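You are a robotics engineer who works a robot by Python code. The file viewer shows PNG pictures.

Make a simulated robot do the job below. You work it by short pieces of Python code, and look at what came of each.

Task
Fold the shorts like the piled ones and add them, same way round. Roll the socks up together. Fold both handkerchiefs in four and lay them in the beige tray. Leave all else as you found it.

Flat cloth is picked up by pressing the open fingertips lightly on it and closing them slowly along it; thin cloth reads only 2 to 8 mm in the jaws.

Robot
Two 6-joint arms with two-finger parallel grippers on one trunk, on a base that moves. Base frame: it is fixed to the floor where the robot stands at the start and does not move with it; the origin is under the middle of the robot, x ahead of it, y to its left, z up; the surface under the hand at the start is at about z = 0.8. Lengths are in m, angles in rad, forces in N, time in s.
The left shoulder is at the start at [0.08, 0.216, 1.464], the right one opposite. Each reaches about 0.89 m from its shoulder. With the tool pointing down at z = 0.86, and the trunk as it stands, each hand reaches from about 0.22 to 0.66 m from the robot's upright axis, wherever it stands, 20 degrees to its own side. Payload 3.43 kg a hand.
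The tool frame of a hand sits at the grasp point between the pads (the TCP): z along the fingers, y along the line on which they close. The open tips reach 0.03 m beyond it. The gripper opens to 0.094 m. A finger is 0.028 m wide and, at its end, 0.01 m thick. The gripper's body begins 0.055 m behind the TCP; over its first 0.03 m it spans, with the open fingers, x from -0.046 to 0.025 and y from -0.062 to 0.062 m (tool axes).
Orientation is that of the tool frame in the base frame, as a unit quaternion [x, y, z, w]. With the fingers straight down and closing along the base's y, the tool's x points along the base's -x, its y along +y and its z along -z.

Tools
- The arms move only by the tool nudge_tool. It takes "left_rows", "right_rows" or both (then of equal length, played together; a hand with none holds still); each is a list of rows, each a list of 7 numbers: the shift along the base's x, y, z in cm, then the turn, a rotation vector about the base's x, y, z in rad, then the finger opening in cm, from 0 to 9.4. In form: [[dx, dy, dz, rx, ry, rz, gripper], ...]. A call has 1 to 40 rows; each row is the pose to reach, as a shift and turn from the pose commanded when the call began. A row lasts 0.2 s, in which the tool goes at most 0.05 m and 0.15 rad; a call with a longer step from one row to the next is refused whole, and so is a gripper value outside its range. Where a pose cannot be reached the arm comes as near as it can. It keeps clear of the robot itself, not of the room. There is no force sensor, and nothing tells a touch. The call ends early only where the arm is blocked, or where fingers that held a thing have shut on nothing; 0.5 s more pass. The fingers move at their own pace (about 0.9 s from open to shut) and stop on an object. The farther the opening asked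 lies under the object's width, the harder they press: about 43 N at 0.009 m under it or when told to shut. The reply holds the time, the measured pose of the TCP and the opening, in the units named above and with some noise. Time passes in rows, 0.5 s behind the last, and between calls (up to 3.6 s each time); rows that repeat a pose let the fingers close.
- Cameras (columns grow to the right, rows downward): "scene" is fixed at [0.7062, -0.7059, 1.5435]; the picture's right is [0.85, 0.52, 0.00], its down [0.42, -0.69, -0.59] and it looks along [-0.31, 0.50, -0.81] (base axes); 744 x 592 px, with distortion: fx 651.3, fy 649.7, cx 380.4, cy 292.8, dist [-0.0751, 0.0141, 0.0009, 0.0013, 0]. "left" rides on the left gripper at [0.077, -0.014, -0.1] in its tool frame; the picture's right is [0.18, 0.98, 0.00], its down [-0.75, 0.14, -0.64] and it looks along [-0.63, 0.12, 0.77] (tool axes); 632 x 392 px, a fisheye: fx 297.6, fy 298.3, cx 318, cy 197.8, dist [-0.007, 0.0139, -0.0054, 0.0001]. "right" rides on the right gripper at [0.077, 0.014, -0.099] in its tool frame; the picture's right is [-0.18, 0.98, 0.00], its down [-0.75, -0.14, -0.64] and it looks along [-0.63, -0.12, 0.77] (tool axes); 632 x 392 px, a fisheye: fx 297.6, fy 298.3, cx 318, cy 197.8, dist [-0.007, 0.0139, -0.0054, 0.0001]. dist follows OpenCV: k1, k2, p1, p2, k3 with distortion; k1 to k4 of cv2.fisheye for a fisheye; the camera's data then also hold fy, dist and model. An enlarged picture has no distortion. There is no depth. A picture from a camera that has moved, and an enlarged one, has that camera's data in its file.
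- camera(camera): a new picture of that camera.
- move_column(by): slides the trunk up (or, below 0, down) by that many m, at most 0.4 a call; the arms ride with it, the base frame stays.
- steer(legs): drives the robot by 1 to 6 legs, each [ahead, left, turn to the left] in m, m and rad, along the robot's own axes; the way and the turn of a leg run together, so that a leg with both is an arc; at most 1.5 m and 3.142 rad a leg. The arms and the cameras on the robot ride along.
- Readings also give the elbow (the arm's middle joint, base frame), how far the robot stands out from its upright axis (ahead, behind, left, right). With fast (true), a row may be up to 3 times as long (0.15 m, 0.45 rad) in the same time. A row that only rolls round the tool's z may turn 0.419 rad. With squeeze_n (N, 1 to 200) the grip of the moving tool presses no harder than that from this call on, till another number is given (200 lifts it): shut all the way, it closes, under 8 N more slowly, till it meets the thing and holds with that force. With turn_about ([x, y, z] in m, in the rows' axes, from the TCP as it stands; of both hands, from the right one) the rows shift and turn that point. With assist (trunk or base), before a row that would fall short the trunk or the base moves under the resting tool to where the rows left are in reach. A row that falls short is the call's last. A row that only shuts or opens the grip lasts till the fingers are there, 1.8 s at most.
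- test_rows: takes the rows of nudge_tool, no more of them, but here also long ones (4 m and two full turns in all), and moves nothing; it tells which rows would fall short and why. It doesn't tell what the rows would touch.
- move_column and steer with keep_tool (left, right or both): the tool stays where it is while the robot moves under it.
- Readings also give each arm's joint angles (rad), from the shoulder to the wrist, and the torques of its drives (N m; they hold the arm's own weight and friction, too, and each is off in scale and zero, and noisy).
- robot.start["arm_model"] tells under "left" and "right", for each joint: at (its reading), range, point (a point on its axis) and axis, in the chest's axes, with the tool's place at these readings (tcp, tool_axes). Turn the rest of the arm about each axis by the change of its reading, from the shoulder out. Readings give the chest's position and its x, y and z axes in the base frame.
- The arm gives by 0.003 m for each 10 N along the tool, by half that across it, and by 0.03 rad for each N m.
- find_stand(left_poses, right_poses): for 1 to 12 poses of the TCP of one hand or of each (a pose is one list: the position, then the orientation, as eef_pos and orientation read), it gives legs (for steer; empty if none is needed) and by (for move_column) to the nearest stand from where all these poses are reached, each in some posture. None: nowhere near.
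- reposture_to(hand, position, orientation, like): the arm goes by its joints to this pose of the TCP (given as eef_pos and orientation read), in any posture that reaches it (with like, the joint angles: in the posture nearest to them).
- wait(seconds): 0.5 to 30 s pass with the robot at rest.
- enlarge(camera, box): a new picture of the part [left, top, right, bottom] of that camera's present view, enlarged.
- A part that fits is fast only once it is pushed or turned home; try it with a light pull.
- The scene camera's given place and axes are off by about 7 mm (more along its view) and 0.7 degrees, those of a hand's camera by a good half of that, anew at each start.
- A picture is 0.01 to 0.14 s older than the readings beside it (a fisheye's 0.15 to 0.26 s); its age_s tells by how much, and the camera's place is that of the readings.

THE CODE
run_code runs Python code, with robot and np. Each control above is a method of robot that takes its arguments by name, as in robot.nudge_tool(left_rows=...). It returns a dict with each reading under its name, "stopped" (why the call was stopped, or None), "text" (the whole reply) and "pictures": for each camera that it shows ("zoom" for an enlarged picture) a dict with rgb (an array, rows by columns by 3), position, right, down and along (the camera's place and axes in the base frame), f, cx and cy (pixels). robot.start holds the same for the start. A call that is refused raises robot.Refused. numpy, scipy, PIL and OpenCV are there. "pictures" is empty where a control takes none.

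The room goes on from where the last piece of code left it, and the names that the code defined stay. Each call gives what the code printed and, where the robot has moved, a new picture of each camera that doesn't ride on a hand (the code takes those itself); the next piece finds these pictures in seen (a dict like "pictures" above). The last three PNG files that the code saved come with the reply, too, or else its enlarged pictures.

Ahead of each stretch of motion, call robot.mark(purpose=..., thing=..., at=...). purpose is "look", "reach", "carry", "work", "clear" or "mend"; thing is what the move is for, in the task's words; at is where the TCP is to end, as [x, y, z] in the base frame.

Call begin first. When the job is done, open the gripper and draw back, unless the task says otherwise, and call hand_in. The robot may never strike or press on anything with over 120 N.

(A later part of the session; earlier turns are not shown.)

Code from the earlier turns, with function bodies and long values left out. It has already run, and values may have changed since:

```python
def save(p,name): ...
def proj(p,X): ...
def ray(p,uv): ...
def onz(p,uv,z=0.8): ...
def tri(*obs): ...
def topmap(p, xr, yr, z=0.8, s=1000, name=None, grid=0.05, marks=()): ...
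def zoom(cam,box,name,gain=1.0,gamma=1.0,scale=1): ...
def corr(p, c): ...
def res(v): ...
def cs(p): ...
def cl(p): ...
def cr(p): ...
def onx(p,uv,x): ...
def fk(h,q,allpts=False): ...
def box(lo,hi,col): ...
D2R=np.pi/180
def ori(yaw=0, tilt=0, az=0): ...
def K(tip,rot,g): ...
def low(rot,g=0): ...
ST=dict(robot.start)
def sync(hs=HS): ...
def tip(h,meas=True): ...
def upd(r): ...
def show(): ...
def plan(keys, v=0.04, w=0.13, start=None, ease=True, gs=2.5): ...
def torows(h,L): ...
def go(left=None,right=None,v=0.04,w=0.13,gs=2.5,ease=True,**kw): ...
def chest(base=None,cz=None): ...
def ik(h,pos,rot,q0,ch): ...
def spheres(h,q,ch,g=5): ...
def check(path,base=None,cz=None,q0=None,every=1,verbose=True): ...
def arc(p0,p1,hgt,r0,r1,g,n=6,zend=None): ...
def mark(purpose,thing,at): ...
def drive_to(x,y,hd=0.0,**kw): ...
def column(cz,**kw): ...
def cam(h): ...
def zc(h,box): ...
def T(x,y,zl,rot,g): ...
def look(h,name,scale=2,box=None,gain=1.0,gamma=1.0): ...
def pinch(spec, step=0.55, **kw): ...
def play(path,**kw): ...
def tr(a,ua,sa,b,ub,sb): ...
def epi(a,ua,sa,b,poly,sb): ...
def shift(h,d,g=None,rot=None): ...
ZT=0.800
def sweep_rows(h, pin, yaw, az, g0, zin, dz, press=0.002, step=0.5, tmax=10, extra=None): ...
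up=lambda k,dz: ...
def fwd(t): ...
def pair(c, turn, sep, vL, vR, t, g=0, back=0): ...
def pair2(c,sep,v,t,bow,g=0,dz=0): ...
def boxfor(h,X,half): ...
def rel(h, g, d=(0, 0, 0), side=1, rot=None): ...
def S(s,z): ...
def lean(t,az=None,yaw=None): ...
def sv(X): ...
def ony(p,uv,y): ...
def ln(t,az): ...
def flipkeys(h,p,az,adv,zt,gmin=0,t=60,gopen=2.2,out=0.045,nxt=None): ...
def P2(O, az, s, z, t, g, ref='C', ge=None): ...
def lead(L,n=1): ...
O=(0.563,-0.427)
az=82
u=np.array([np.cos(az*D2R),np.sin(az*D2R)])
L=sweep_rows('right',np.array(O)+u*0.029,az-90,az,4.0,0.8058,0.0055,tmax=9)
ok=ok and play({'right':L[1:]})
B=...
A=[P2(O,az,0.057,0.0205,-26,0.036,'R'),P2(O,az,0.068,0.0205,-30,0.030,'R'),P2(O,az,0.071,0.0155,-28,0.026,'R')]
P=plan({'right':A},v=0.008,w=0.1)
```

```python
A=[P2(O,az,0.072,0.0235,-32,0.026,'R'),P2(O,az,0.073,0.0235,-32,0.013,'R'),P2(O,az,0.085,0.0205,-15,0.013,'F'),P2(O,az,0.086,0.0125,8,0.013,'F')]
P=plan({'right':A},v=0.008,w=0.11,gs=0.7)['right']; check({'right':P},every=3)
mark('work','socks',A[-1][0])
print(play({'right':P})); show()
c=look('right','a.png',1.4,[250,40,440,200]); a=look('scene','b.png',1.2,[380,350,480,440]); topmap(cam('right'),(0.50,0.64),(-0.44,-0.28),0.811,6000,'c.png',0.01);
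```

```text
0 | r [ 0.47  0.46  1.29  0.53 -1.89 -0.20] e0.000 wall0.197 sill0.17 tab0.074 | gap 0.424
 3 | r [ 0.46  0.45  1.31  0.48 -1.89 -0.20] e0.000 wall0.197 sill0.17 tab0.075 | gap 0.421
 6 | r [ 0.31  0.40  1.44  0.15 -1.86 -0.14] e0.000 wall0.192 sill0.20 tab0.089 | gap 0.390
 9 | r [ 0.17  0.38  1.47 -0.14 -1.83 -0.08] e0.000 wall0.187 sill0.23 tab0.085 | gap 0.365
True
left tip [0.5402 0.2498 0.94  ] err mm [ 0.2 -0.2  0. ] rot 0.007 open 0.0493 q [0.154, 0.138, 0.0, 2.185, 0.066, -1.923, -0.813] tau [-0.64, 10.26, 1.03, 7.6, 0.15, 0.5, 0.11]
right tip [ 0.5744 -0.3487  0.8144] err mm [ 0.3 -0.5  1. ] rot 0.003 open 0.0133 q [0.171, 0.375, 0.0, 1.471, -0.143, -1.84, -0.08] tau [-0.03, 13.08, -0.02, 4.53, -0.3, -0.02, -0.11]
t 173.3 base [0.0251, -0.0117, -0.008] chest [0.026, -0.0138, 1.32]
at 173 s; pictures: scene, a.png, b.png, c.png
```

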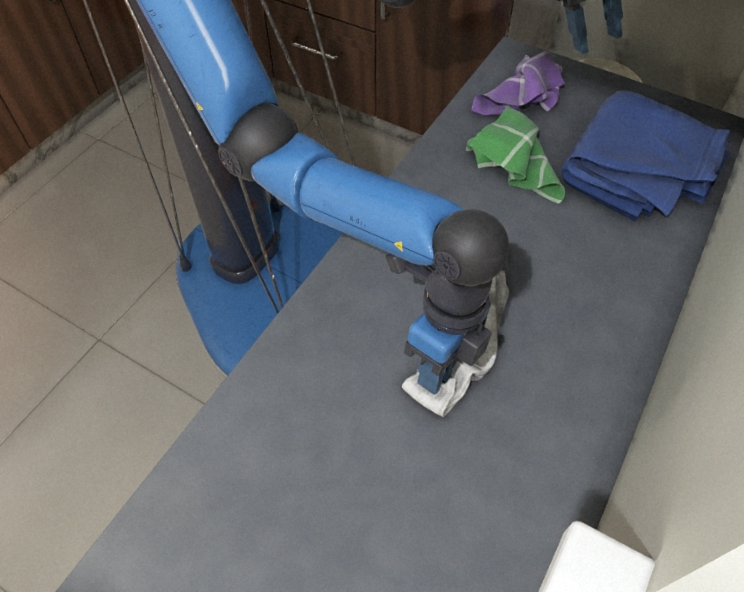

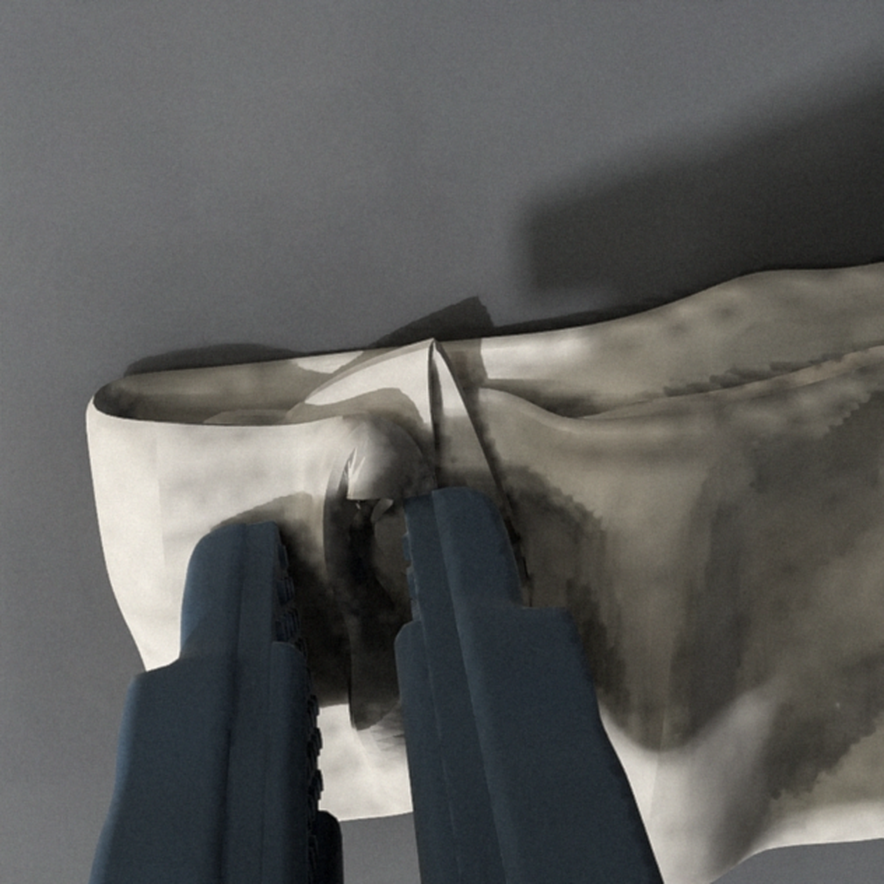

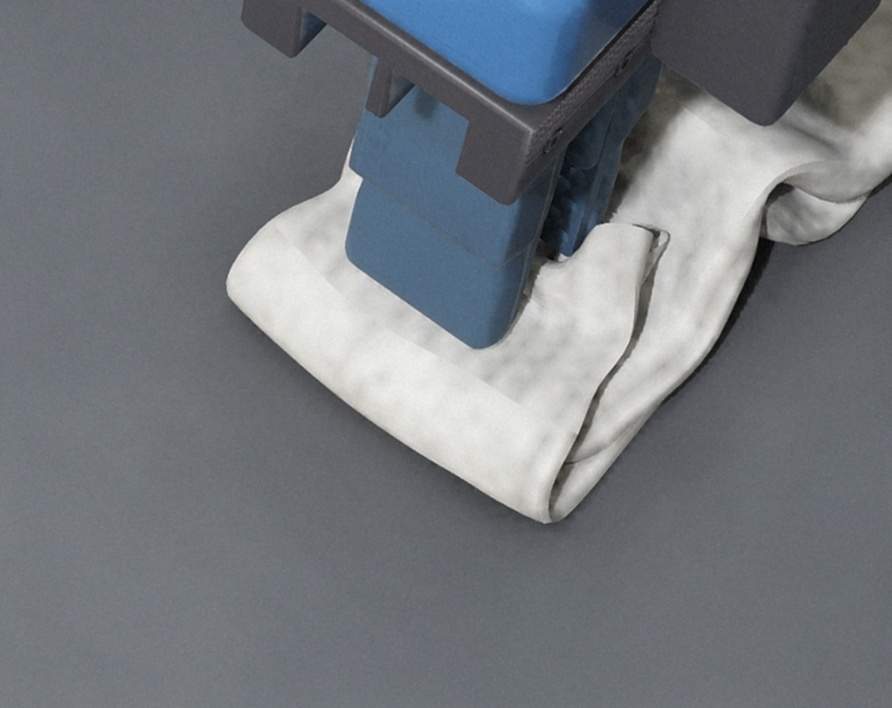

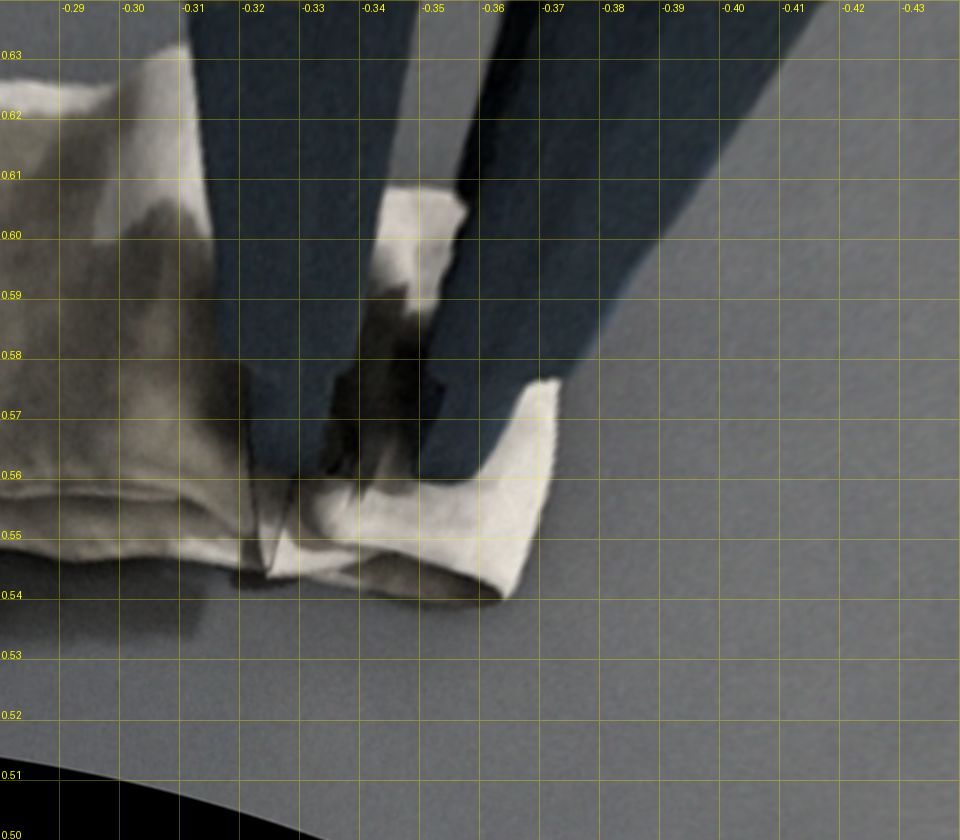

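```python
def Fk(O,az,s,zl,t,g,ge=None):  # front finger still, its lowest corner at zl
    return P2(O,az,s,zl+0.01*np.sin(max(0,t)*D2R),t,g,'F',ge)
B=[Fk(O,az,0.086,0.0107,t,g) for t,g in [(14,0.013),(20,0.018),(21,0.026),(19,0.034),(14,0.041),(7,0.046),(0,0.047),(-7,0.047),(-11.3,0.047)]]
mark('work','socks',B[-1][0])
print(play({'right':lead(B)})); show()
c=look('right','a.png',1.4,[250,40,440,200]); a=look('scene','b.png',1.2,[380,350,480,440]);
```

```text
True
left tip [0.5402 0.2497 0.94  ] err mm [ 0.2 -0.3  0. ] rot 0.007 open 0.0493 q [0.154, 0.138, 0.0, 2.185, 0.066, -1.923, -0.813] tau [-0.85, 10.35, 1.35, 7.71, 0.01, 0.48, 0.13]
right tip [ 0.572  -0.3655  0.8067] err mm [ 0.3 -0.9  0.6] rot 0.005 open 0.0462 q [0.367, 0.405, 0.0, 1.393, 0.202, -1.834, -0.187] tau [0.85, 13.07, -0.23, 4.19, 0.04, -0.34, -0.17]
t 175.5 base [0.0251, -0.0117, -0.008] chest [0.0259, -0.014, 1.32]
at 175 s; pictures: scene, a.png, b.png
```

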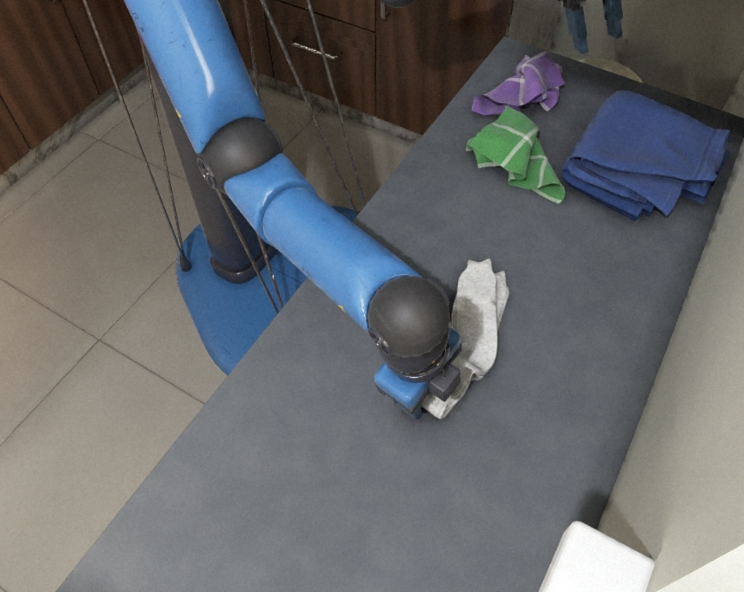

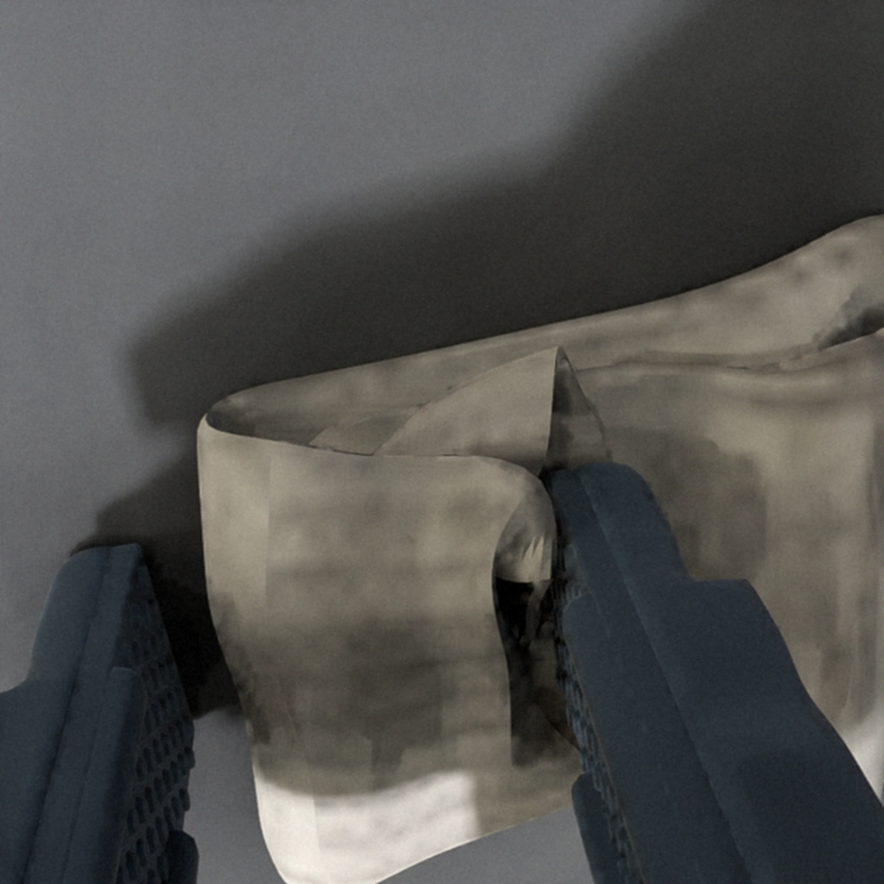

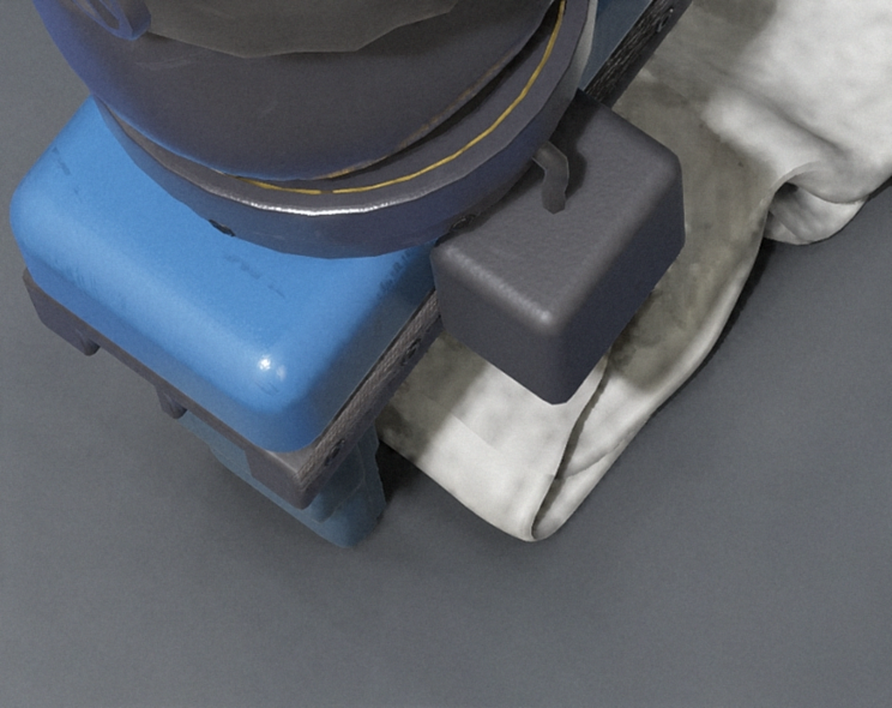

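```python
B=[Fk(O,az,0.086,zl,t,g,ge) for t,g,ge,zl in [(-12.5,0.042,None,0.0107),(-13.5,0.037,None,0.0107),(-13,0.032,None,0.0107),(-9,0.027,None,0.011),(-4,0.022,None,0.0112),(0,0.017,None,0.0112),(2,0.012,None,0.0112),(3,0,0.011,0.0112),(3,0,0.011,0.0112)]]
mark('work','socks',B[-1][0])
print(play({'right':B})); show()
c=look('right','a.png',1.4,[250,40,440,200]); a=look('scene','b.png',1.2,[380,340,480,430]);
```

```text
True
left tip [0.5402 0.2497 0.94  ] err mm [ 0.2 -0.3  0. ] rot 0.007 open 0.0493 q [0.154, 0.138, 0.0, 2.185, 0.066, -1.923, -0.813] tau [-0.86, 10.52, 1.07, 7.68, 0.09, 0.49, 0.13]
right tip [ 0.5739 -0.3482  0.8124] err mm [-0.3 -0.9  0.4] rot 0.002 open 0.0085 q [0.211, 0.375, 0.0, 1.471, -0.056, -1.841, -0.096] tau [0.12, 12.73, -0.13, 4.12, -0.12, -0.1, -0.17]
t 177.4 base [0.0251, -0.0117, -0.008] chest [0.0259, -0.0139, 1.32]
at 177 s; pictures: scene, a.png, b.png
```

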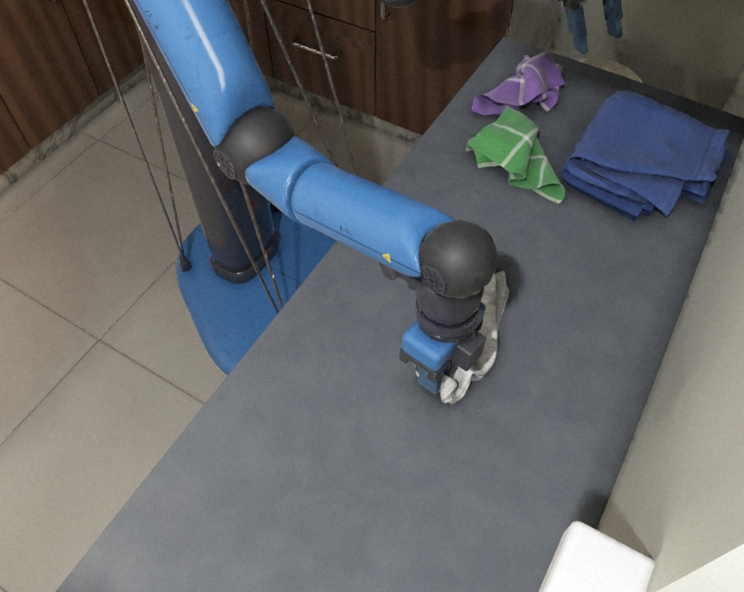

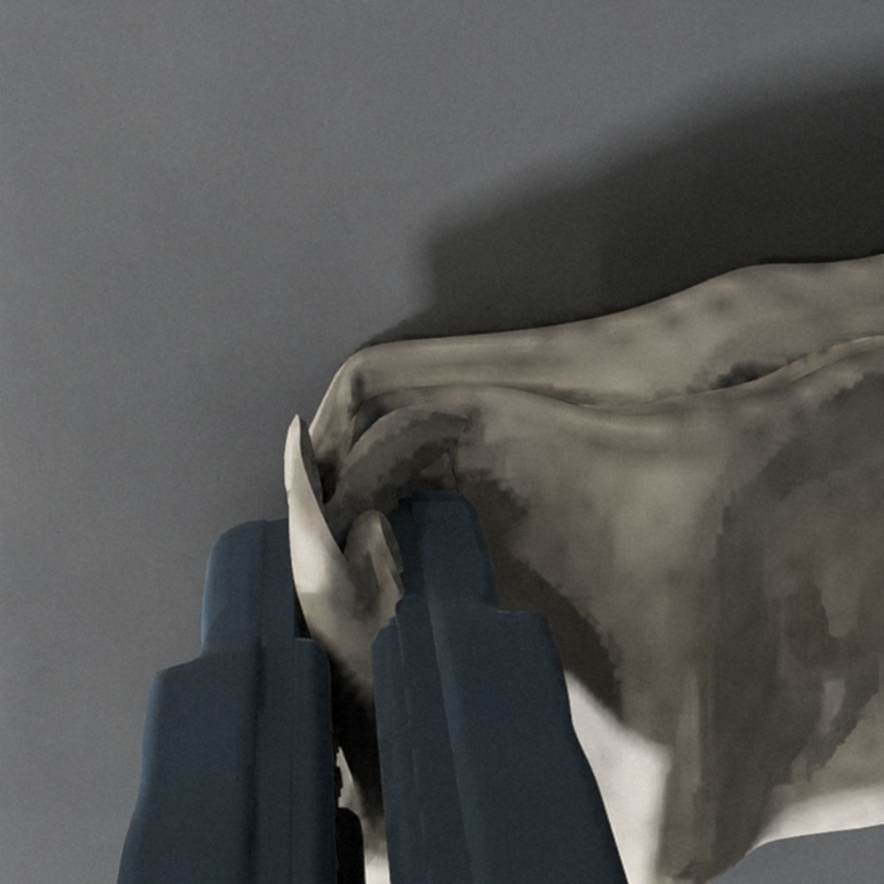

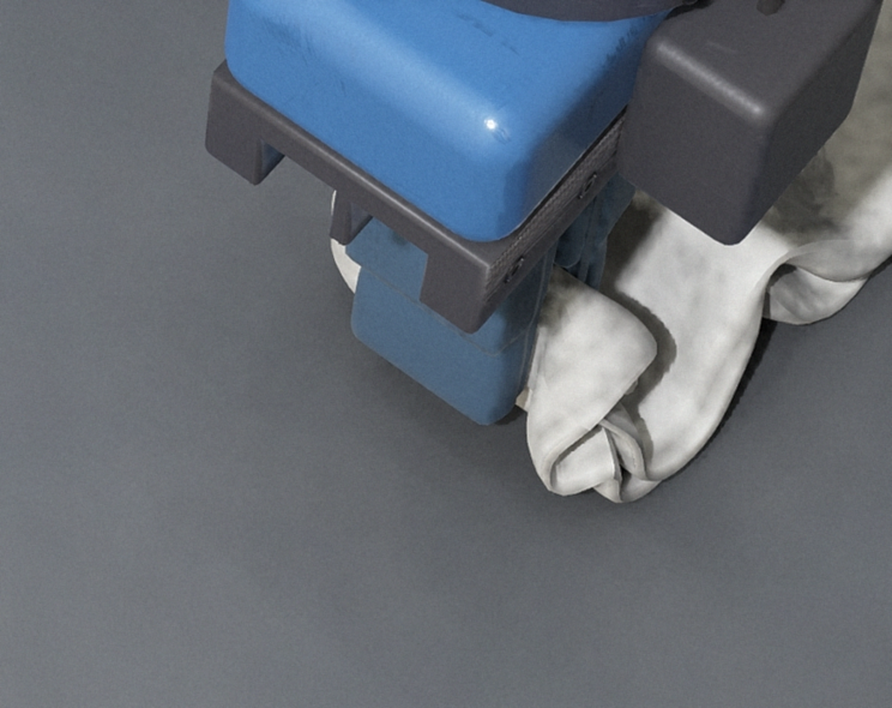

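```python
A=[P2(O,az,0.094,0.026,22,0),P2(O,az,0.119,0.0215,50,0)]
P=plan({'right':A},v=0.02)['right']
B=[P2(O,az,0.117,z,t,g,'R') for t,g,z in [(45,0.012,0.0245),(38,0.017,0.0245),(31,0.022,0.0245),(24,0.027,0.024),(17,0.032,0.0235),(10,0.038,0.023),(3,0.043,0.0225),(-4,0.047,0.022)]]
P=P[:-1]+lead(P[-1:]+B)
check({'right':P},every=4)
mark('work','socks',P[-1][0])
print(play({'right':P})); show()
c=look('right','a.png',1.4,[250,40,440,200]); a=look('scene','b.png',1.2,[390,320,500,420]); topmap(cam('right'),(0.51,0.66),(-0.39,-0.22),0.815,6000,'c.png',0.01);
```

```text
0 | r [ 0.17  0.38  1.47 -0.13 -1.84 -0.08] e0.000 wall0.187 sill0.23 tab0.089 | gap 0.365
 4 | r [-0.11  0.41  1.30 -0.67 -1.83  0.10] e0.000 wall0.174 sill0.29 tab0.058 | gap 0.320
 8 | r [-0.14  0.42  1.26 -0.66 -1.83  0.15] e0.000 wall0.172 sill0.30 tab0.052 | gap 0.315
12 | r [ 0.04  0.38  1.47 -0.18 -1.87  0.04] e0.000 wall0.179 sill0.27 tab0.090 | gap 0.345
14 | r [ 0.15  0.38  1.50  0.07 -1.88  0.00] e0.000 wall0.182 sill0.24 tab0.099 | gap 0.362
True
left tip [0.5403 0.2493 0.9401] err mm [ 0.3 -0.7  0.1] rot 0.007 open 0.0493 q [0.155, 0.14, 0.0, 2.185, 0.066, -1.923, -0.813] tau [-1.05, 10.56, 0.97, 7.72, -0.05, 0.46, 0.12]
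right tip [ 0.5821 -0.289   0.8244] err mm [-0.5 -1.   0.7] rot 0.005 open 0.0468 q [0.148, 0.375, 0.0, 1.508, 0.077, -1.881, 0.003] tau [-0.03, 12.58, -0.31, 4.83, 0.11, 0.18, -0.17]
t 180.8 base [0.0251, -0.0117, -0.008] chest [0.026, -0.0145, 1.32]
at 181 s; pictures: scene, a.png, b.png, c.png
```

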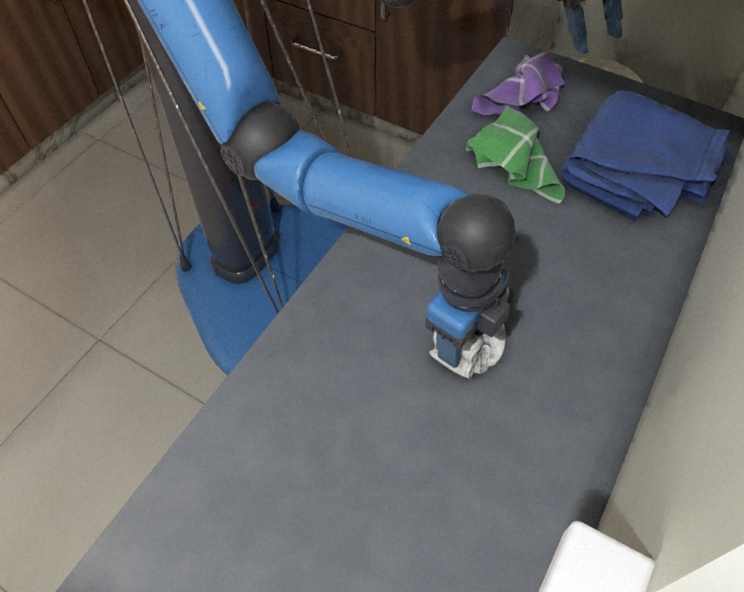

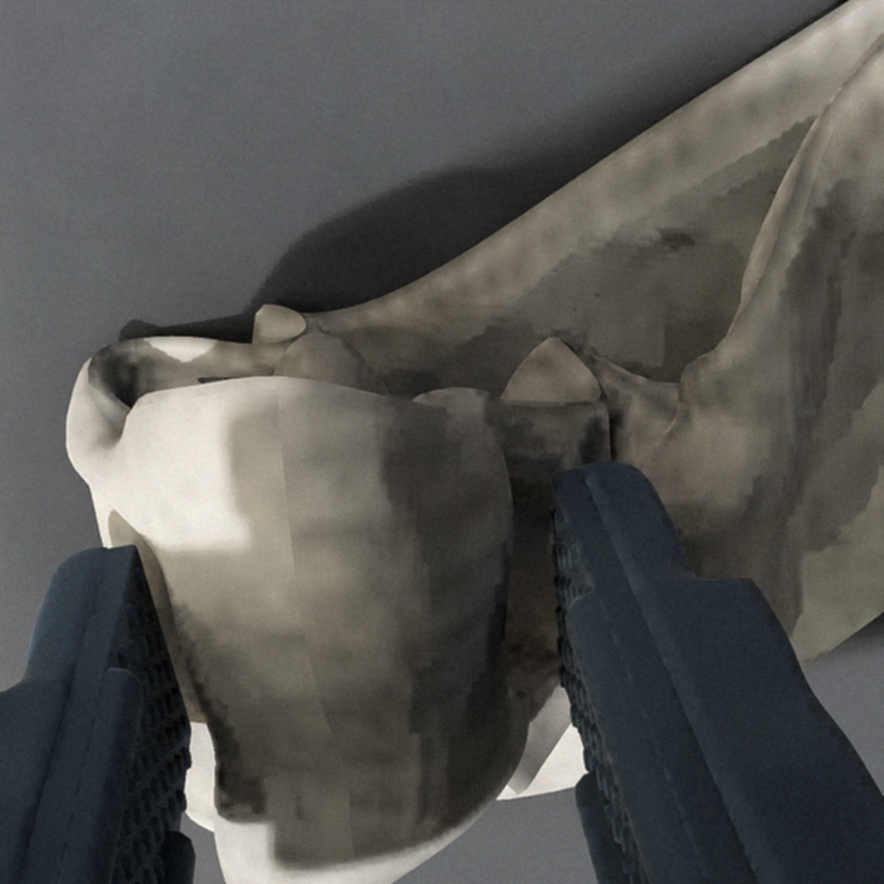

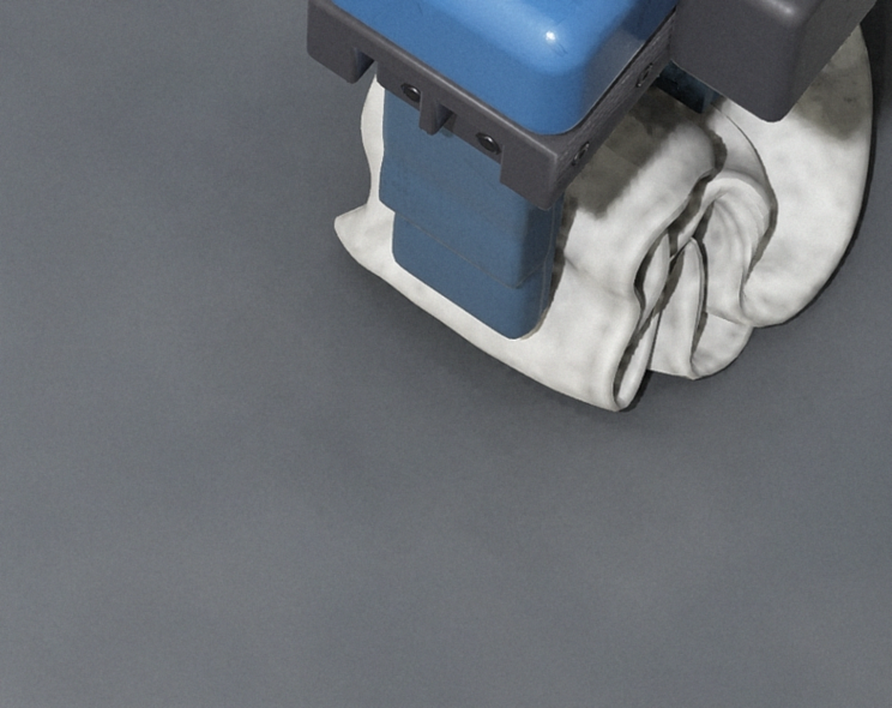

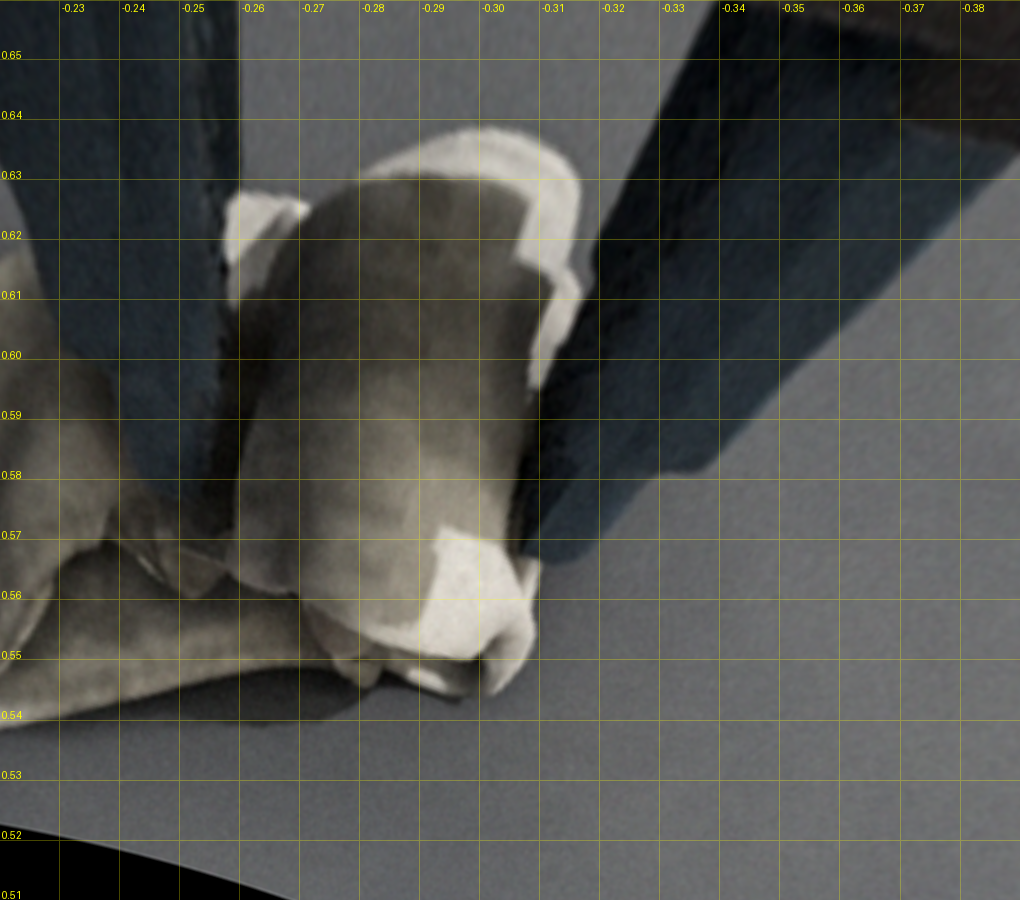

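```python
a=look('scene','a.png',1.4,[445,315,515,385],gamma=1.5); c=look('right','b.png',2.0,gain=1.3); s=look('left','c.png',1.5,[40,190,160,300],gain=1.2)
```

```text
at 181 s; pictures: a.png, b.png, c.png
```

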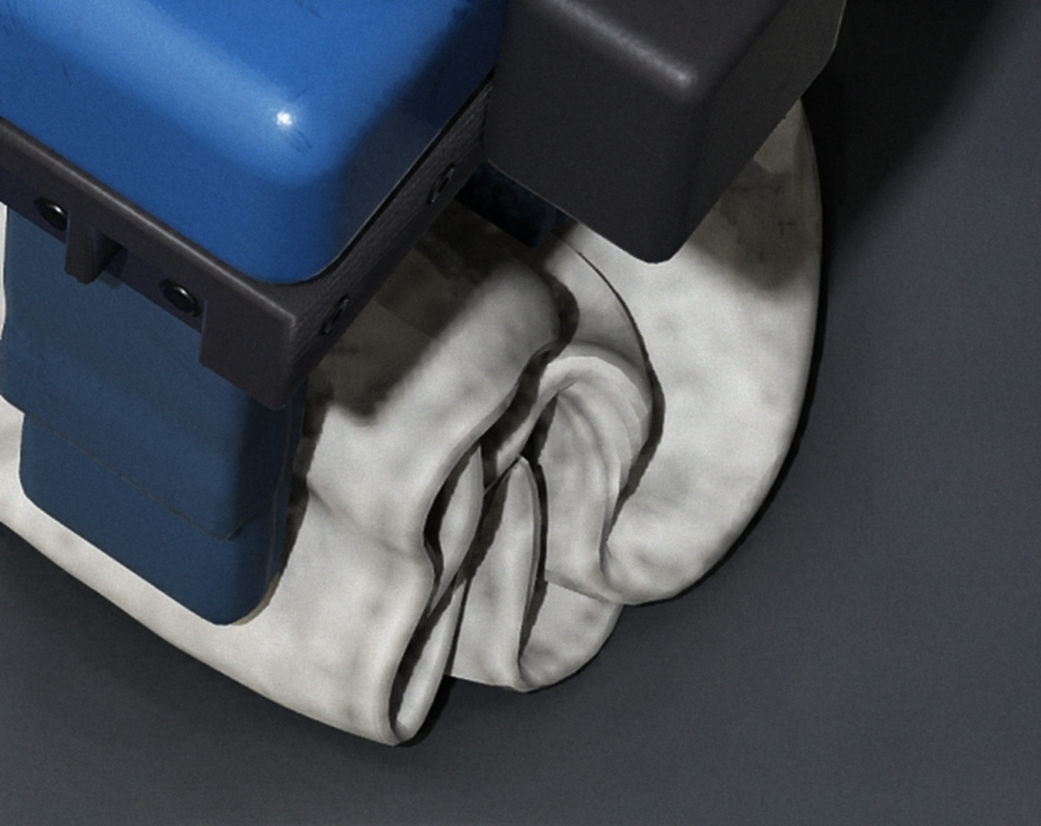

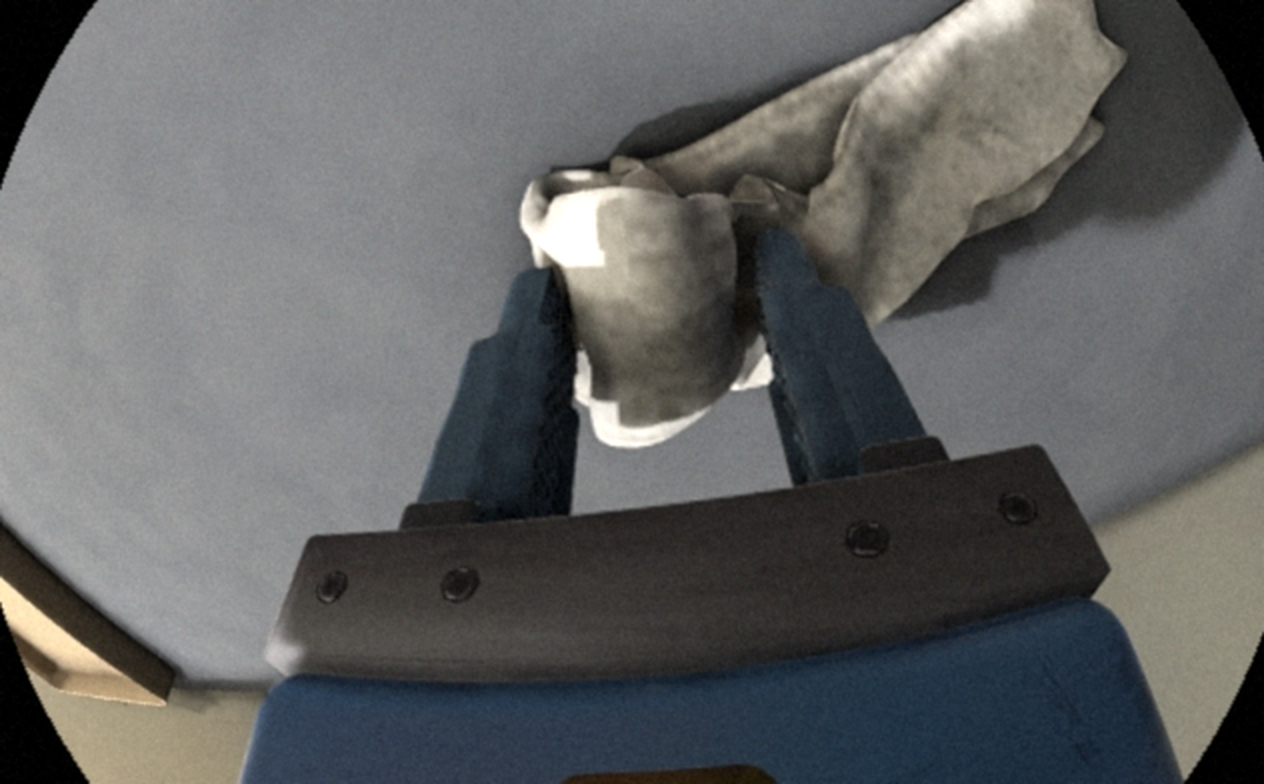

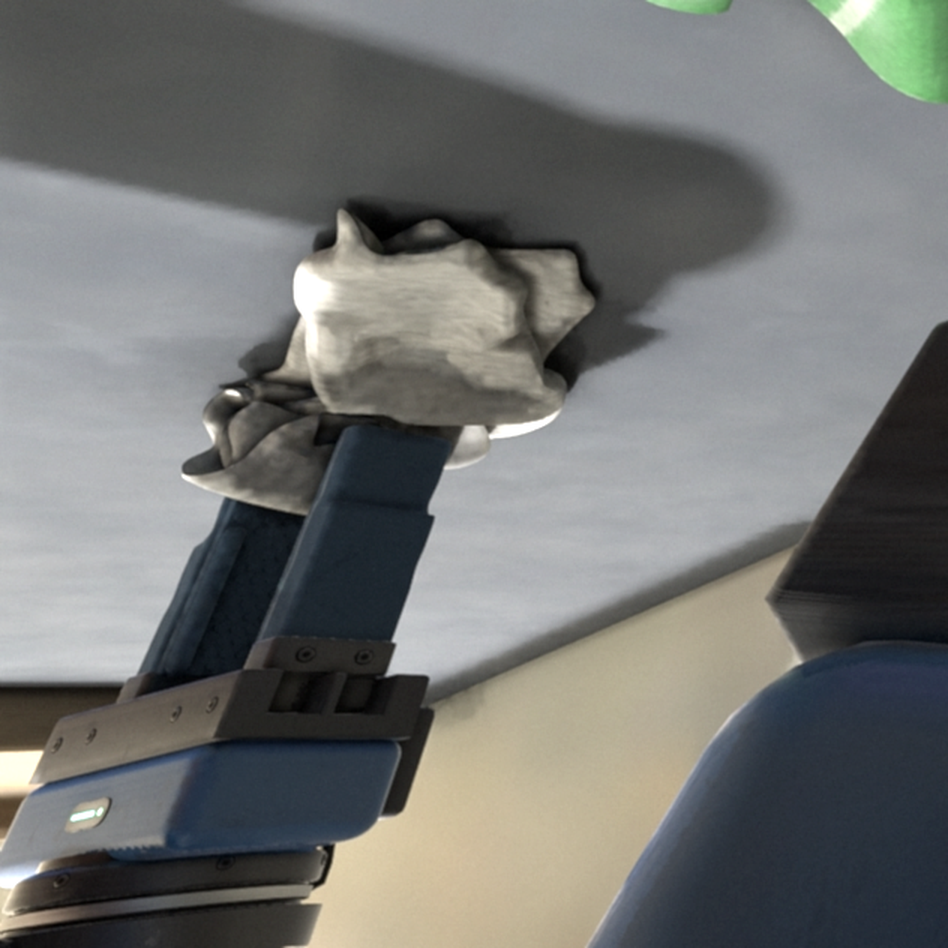

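```python
A=[P2(O,az,0.117,0.029,-28,0.047,'R'),P2(O,az,0.118,0.033,-30,0.026,'R'),P2(O,az,0.142,0.034,-12,0.024,'F'),Fk(O,az,0.143,0.025,10,0.026)]
P=plan({'right':A},v=0.01,w=0.12,gs=0.8,ease=False)['right']
B=[Fk(O,az,0.143,0.024,t,g) for t,g in [(15,0.033),(13,0.041),(8,0.049),(1,0.056),(-7,0.058),(-14,0.058),(-20.5,0.058)]]
P=lead(P+B); check({'right':P},every=4)
mark('work','socks',P[-1][0])
print(play({'right':P})); show()
c=look('right','a.png',2,gain=1.2); a=look('scene','b.png',1.2,[400,300,520,410]); topmap(cam('right'),(0.50,0.66),(-0.37,-0.16),0.815,5000,'c.png',0.01);
```

```text
0 | r [ 0.21  0.39  1.50  0.20 -1.89 -0.01] e0.000 wall0.184 sill0.23 tab0.100 | gap 0.372
 4 | r [ 0.37  0.41  1.40  0.52 -1.90 -0.08] e0.000 wall0.190 sill0.18 tab0.087 | gap 0.401
 8 | r [ 0.23  0.39  1.50  0.19 -1.90 -0.03] e0.000 wall0.185 sill0.22 tab0.101 | gap 0.375
12 | r [ 0.02  0.39  1.48 -0.27 -1.89  0.03] e0.000 wall0.178 sill0.27 tab0.096 | gap 0.341
16 | r [ 0.23  0.39  1.48  0.13 -1.87 -0.06] e0.000 wall0.186 sill0.22 tab0.093 | gap 0.375
18 | r [ 0.33  0.40  1.39  0.36 -1.85 -0.11] e0.000 wall0.190 sill0.19 tab0.073 | gap 0.394
True
left tip [0.5403 0.2499 0.9399] err mm [ 0.3 -0.1 -0.1] rot 0.007 open 0.0493 q [0.154, 0.138, 0.0, 2.185, 0.066, -1.923, -0.813] tau [-0.74, 10.49, 1.17, 7.59, 0.11, 0.5, 0.13]
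right tip [ 0.5789 -0.3128  0.8141] err mm [-0.2 -0.5  0.3] rot 0.004 open 0.0588 q [0.333, 0.394, 0.0, 1.398, 0.37, -1.85, -0.112] tau [-0.04, 12.53, -0.15, 4.68, 0.31, -0.07, -0.17]
t 185.2 base [0.0251, -0.0117, -0.008] chest [0.0261, -0.0138, 1.32]
at 185 s; pictures: scene, a.png, b.png, c.png
```

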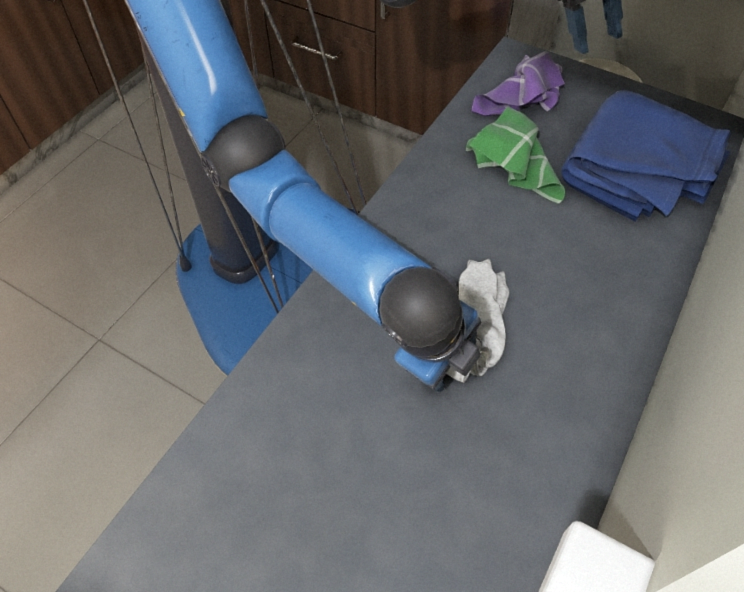

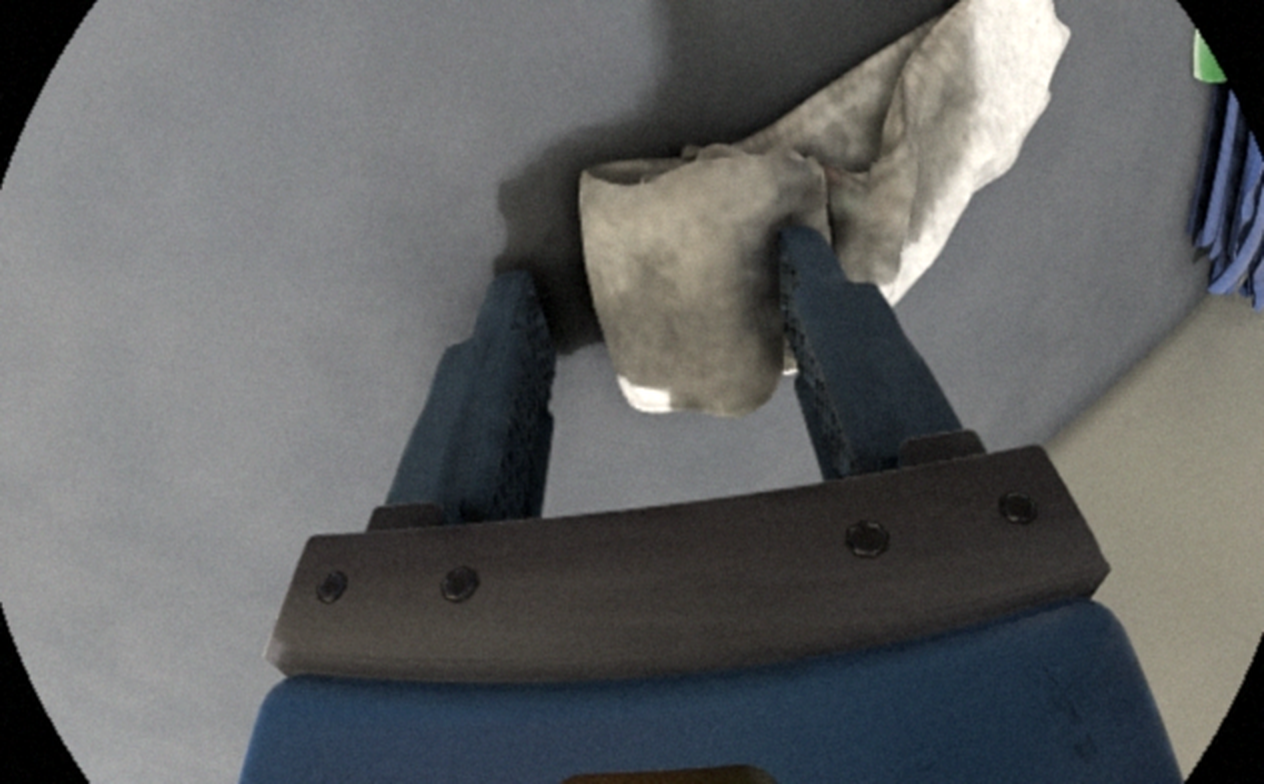

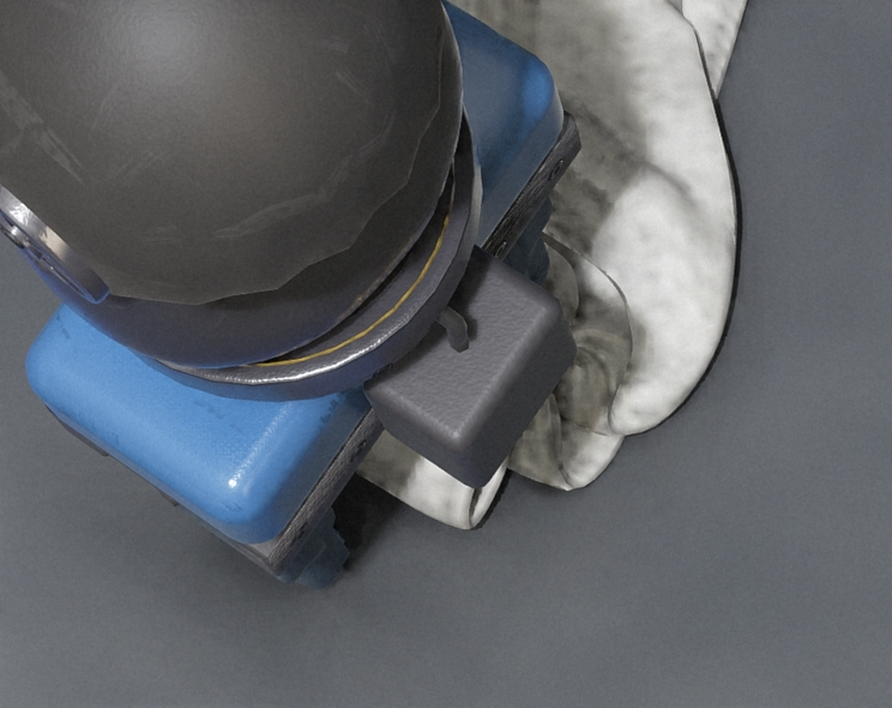

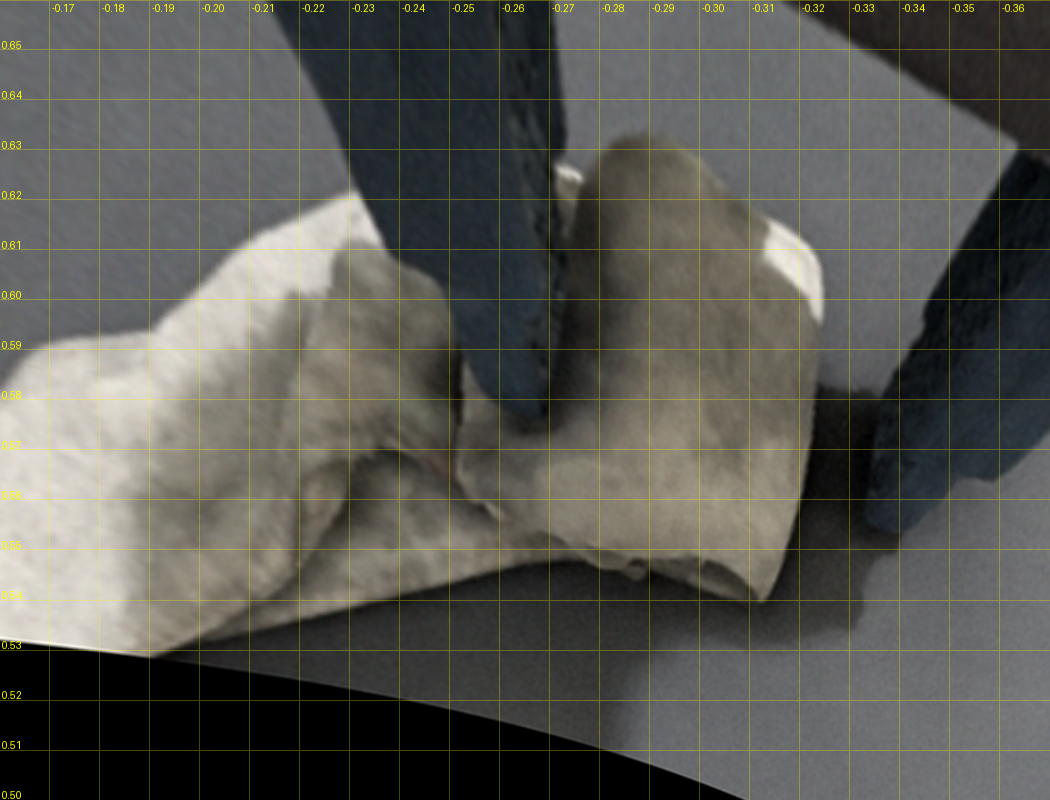

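```python
B=[Fk(O,az,0.143,zl,t,g,ge) for t,g,ge,zl in [(-22.5,0.052,None,0.024),(-25,0.046,None,0.024),(-25,0.040,None,0.024),(-22,0.034,None,0.0235),(-17,0.028,None,0.023),(-11,0.023,None,0.0225),(-6,0.018,None,0.022),(-2,0,0.016,0.022),(0,0,0.016,0.022)]]
mark('work','socks',B[-1][0])
ok=play({'right':B}); show()
c=look('right','a.png',1.4,[250,40,440,200],gain=1.2)
if ok and ST['right_opening']>0.008:
    mark('work','socks',P2(O,az,0.135,0.075,8,0)[0])
    print(go(right=[P2(O,az,0.132,0.05,3,0),P2(O,az,0.135,0.075,8,0)],v=0.025)); show()
c=look('right','b.png',2,gain=1.2); a=look('scene','c.png',1.2,[410,240,550,400]);
```

```text
left tip [0.5403 0.2497 0.94  ] err mm [ 0.3 -0.3  0. ] rot 0.007 open 0.0493 q [0.154, 0.138, 0.0, 2.185, 0.066, -1.923, -0.813] tau [-0.59, 10.27, 1.09, 7.51, 0.11, 0.52, 0.11]
right tip [ 0.5819 -0.2939  0.8222] err mm [ 0.1 -0.6  0.2] rot 0.000 open 0.0081 q [0.124, 0.377, 0.0, 1.499, 0.0, -1.878, 0.007] tau [0.09, 13.28, -0.14, 4.29, -0.18, 0.22, -0.13]
t 187.4 base [0.0251, -0.0117, -0.008] chest [0.0261, -0.014, 1.32]
NOT RUN: right hand would fall short: row 3 (row 3: joint 5 at its end (1 is at the shoulder); short by 0.004 m and 0.017 rad; the last pose is in reach with the trunk moved by 0.05 m; with assist the robot looks for a place from which the rows are in reach)
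False
left tip [0.5403 0.2497 0.94  ] err mm [ 0.3 -0.3  0. ] rot 0.007 open 0.0493 q [0.154, 0.138, 0.0, 2.185, 0.066, -1.923, -0.813] tau [-0.59, 10.27, 1.09, 7.51, 0.11, 0.52, 0.11]
right tip [ 0.5819 -0.2939  0.8222] err mm [ 0.1 -0.6  0.2] rot 0.000 open 0.0081 q [0.124, 0.377, 0.0, 1.499, 0.0, -1.878, 0.007] tau [0.09, 13.28, -0.14, 4.29, -0.18, 0.22, -0.13]
t 187.4 base [0.0251, -0.0117, -0.008] chest [0.0261, -0.014, 1.32]
at 187 s; pictures: scene, a.png, b.png, c.png
```

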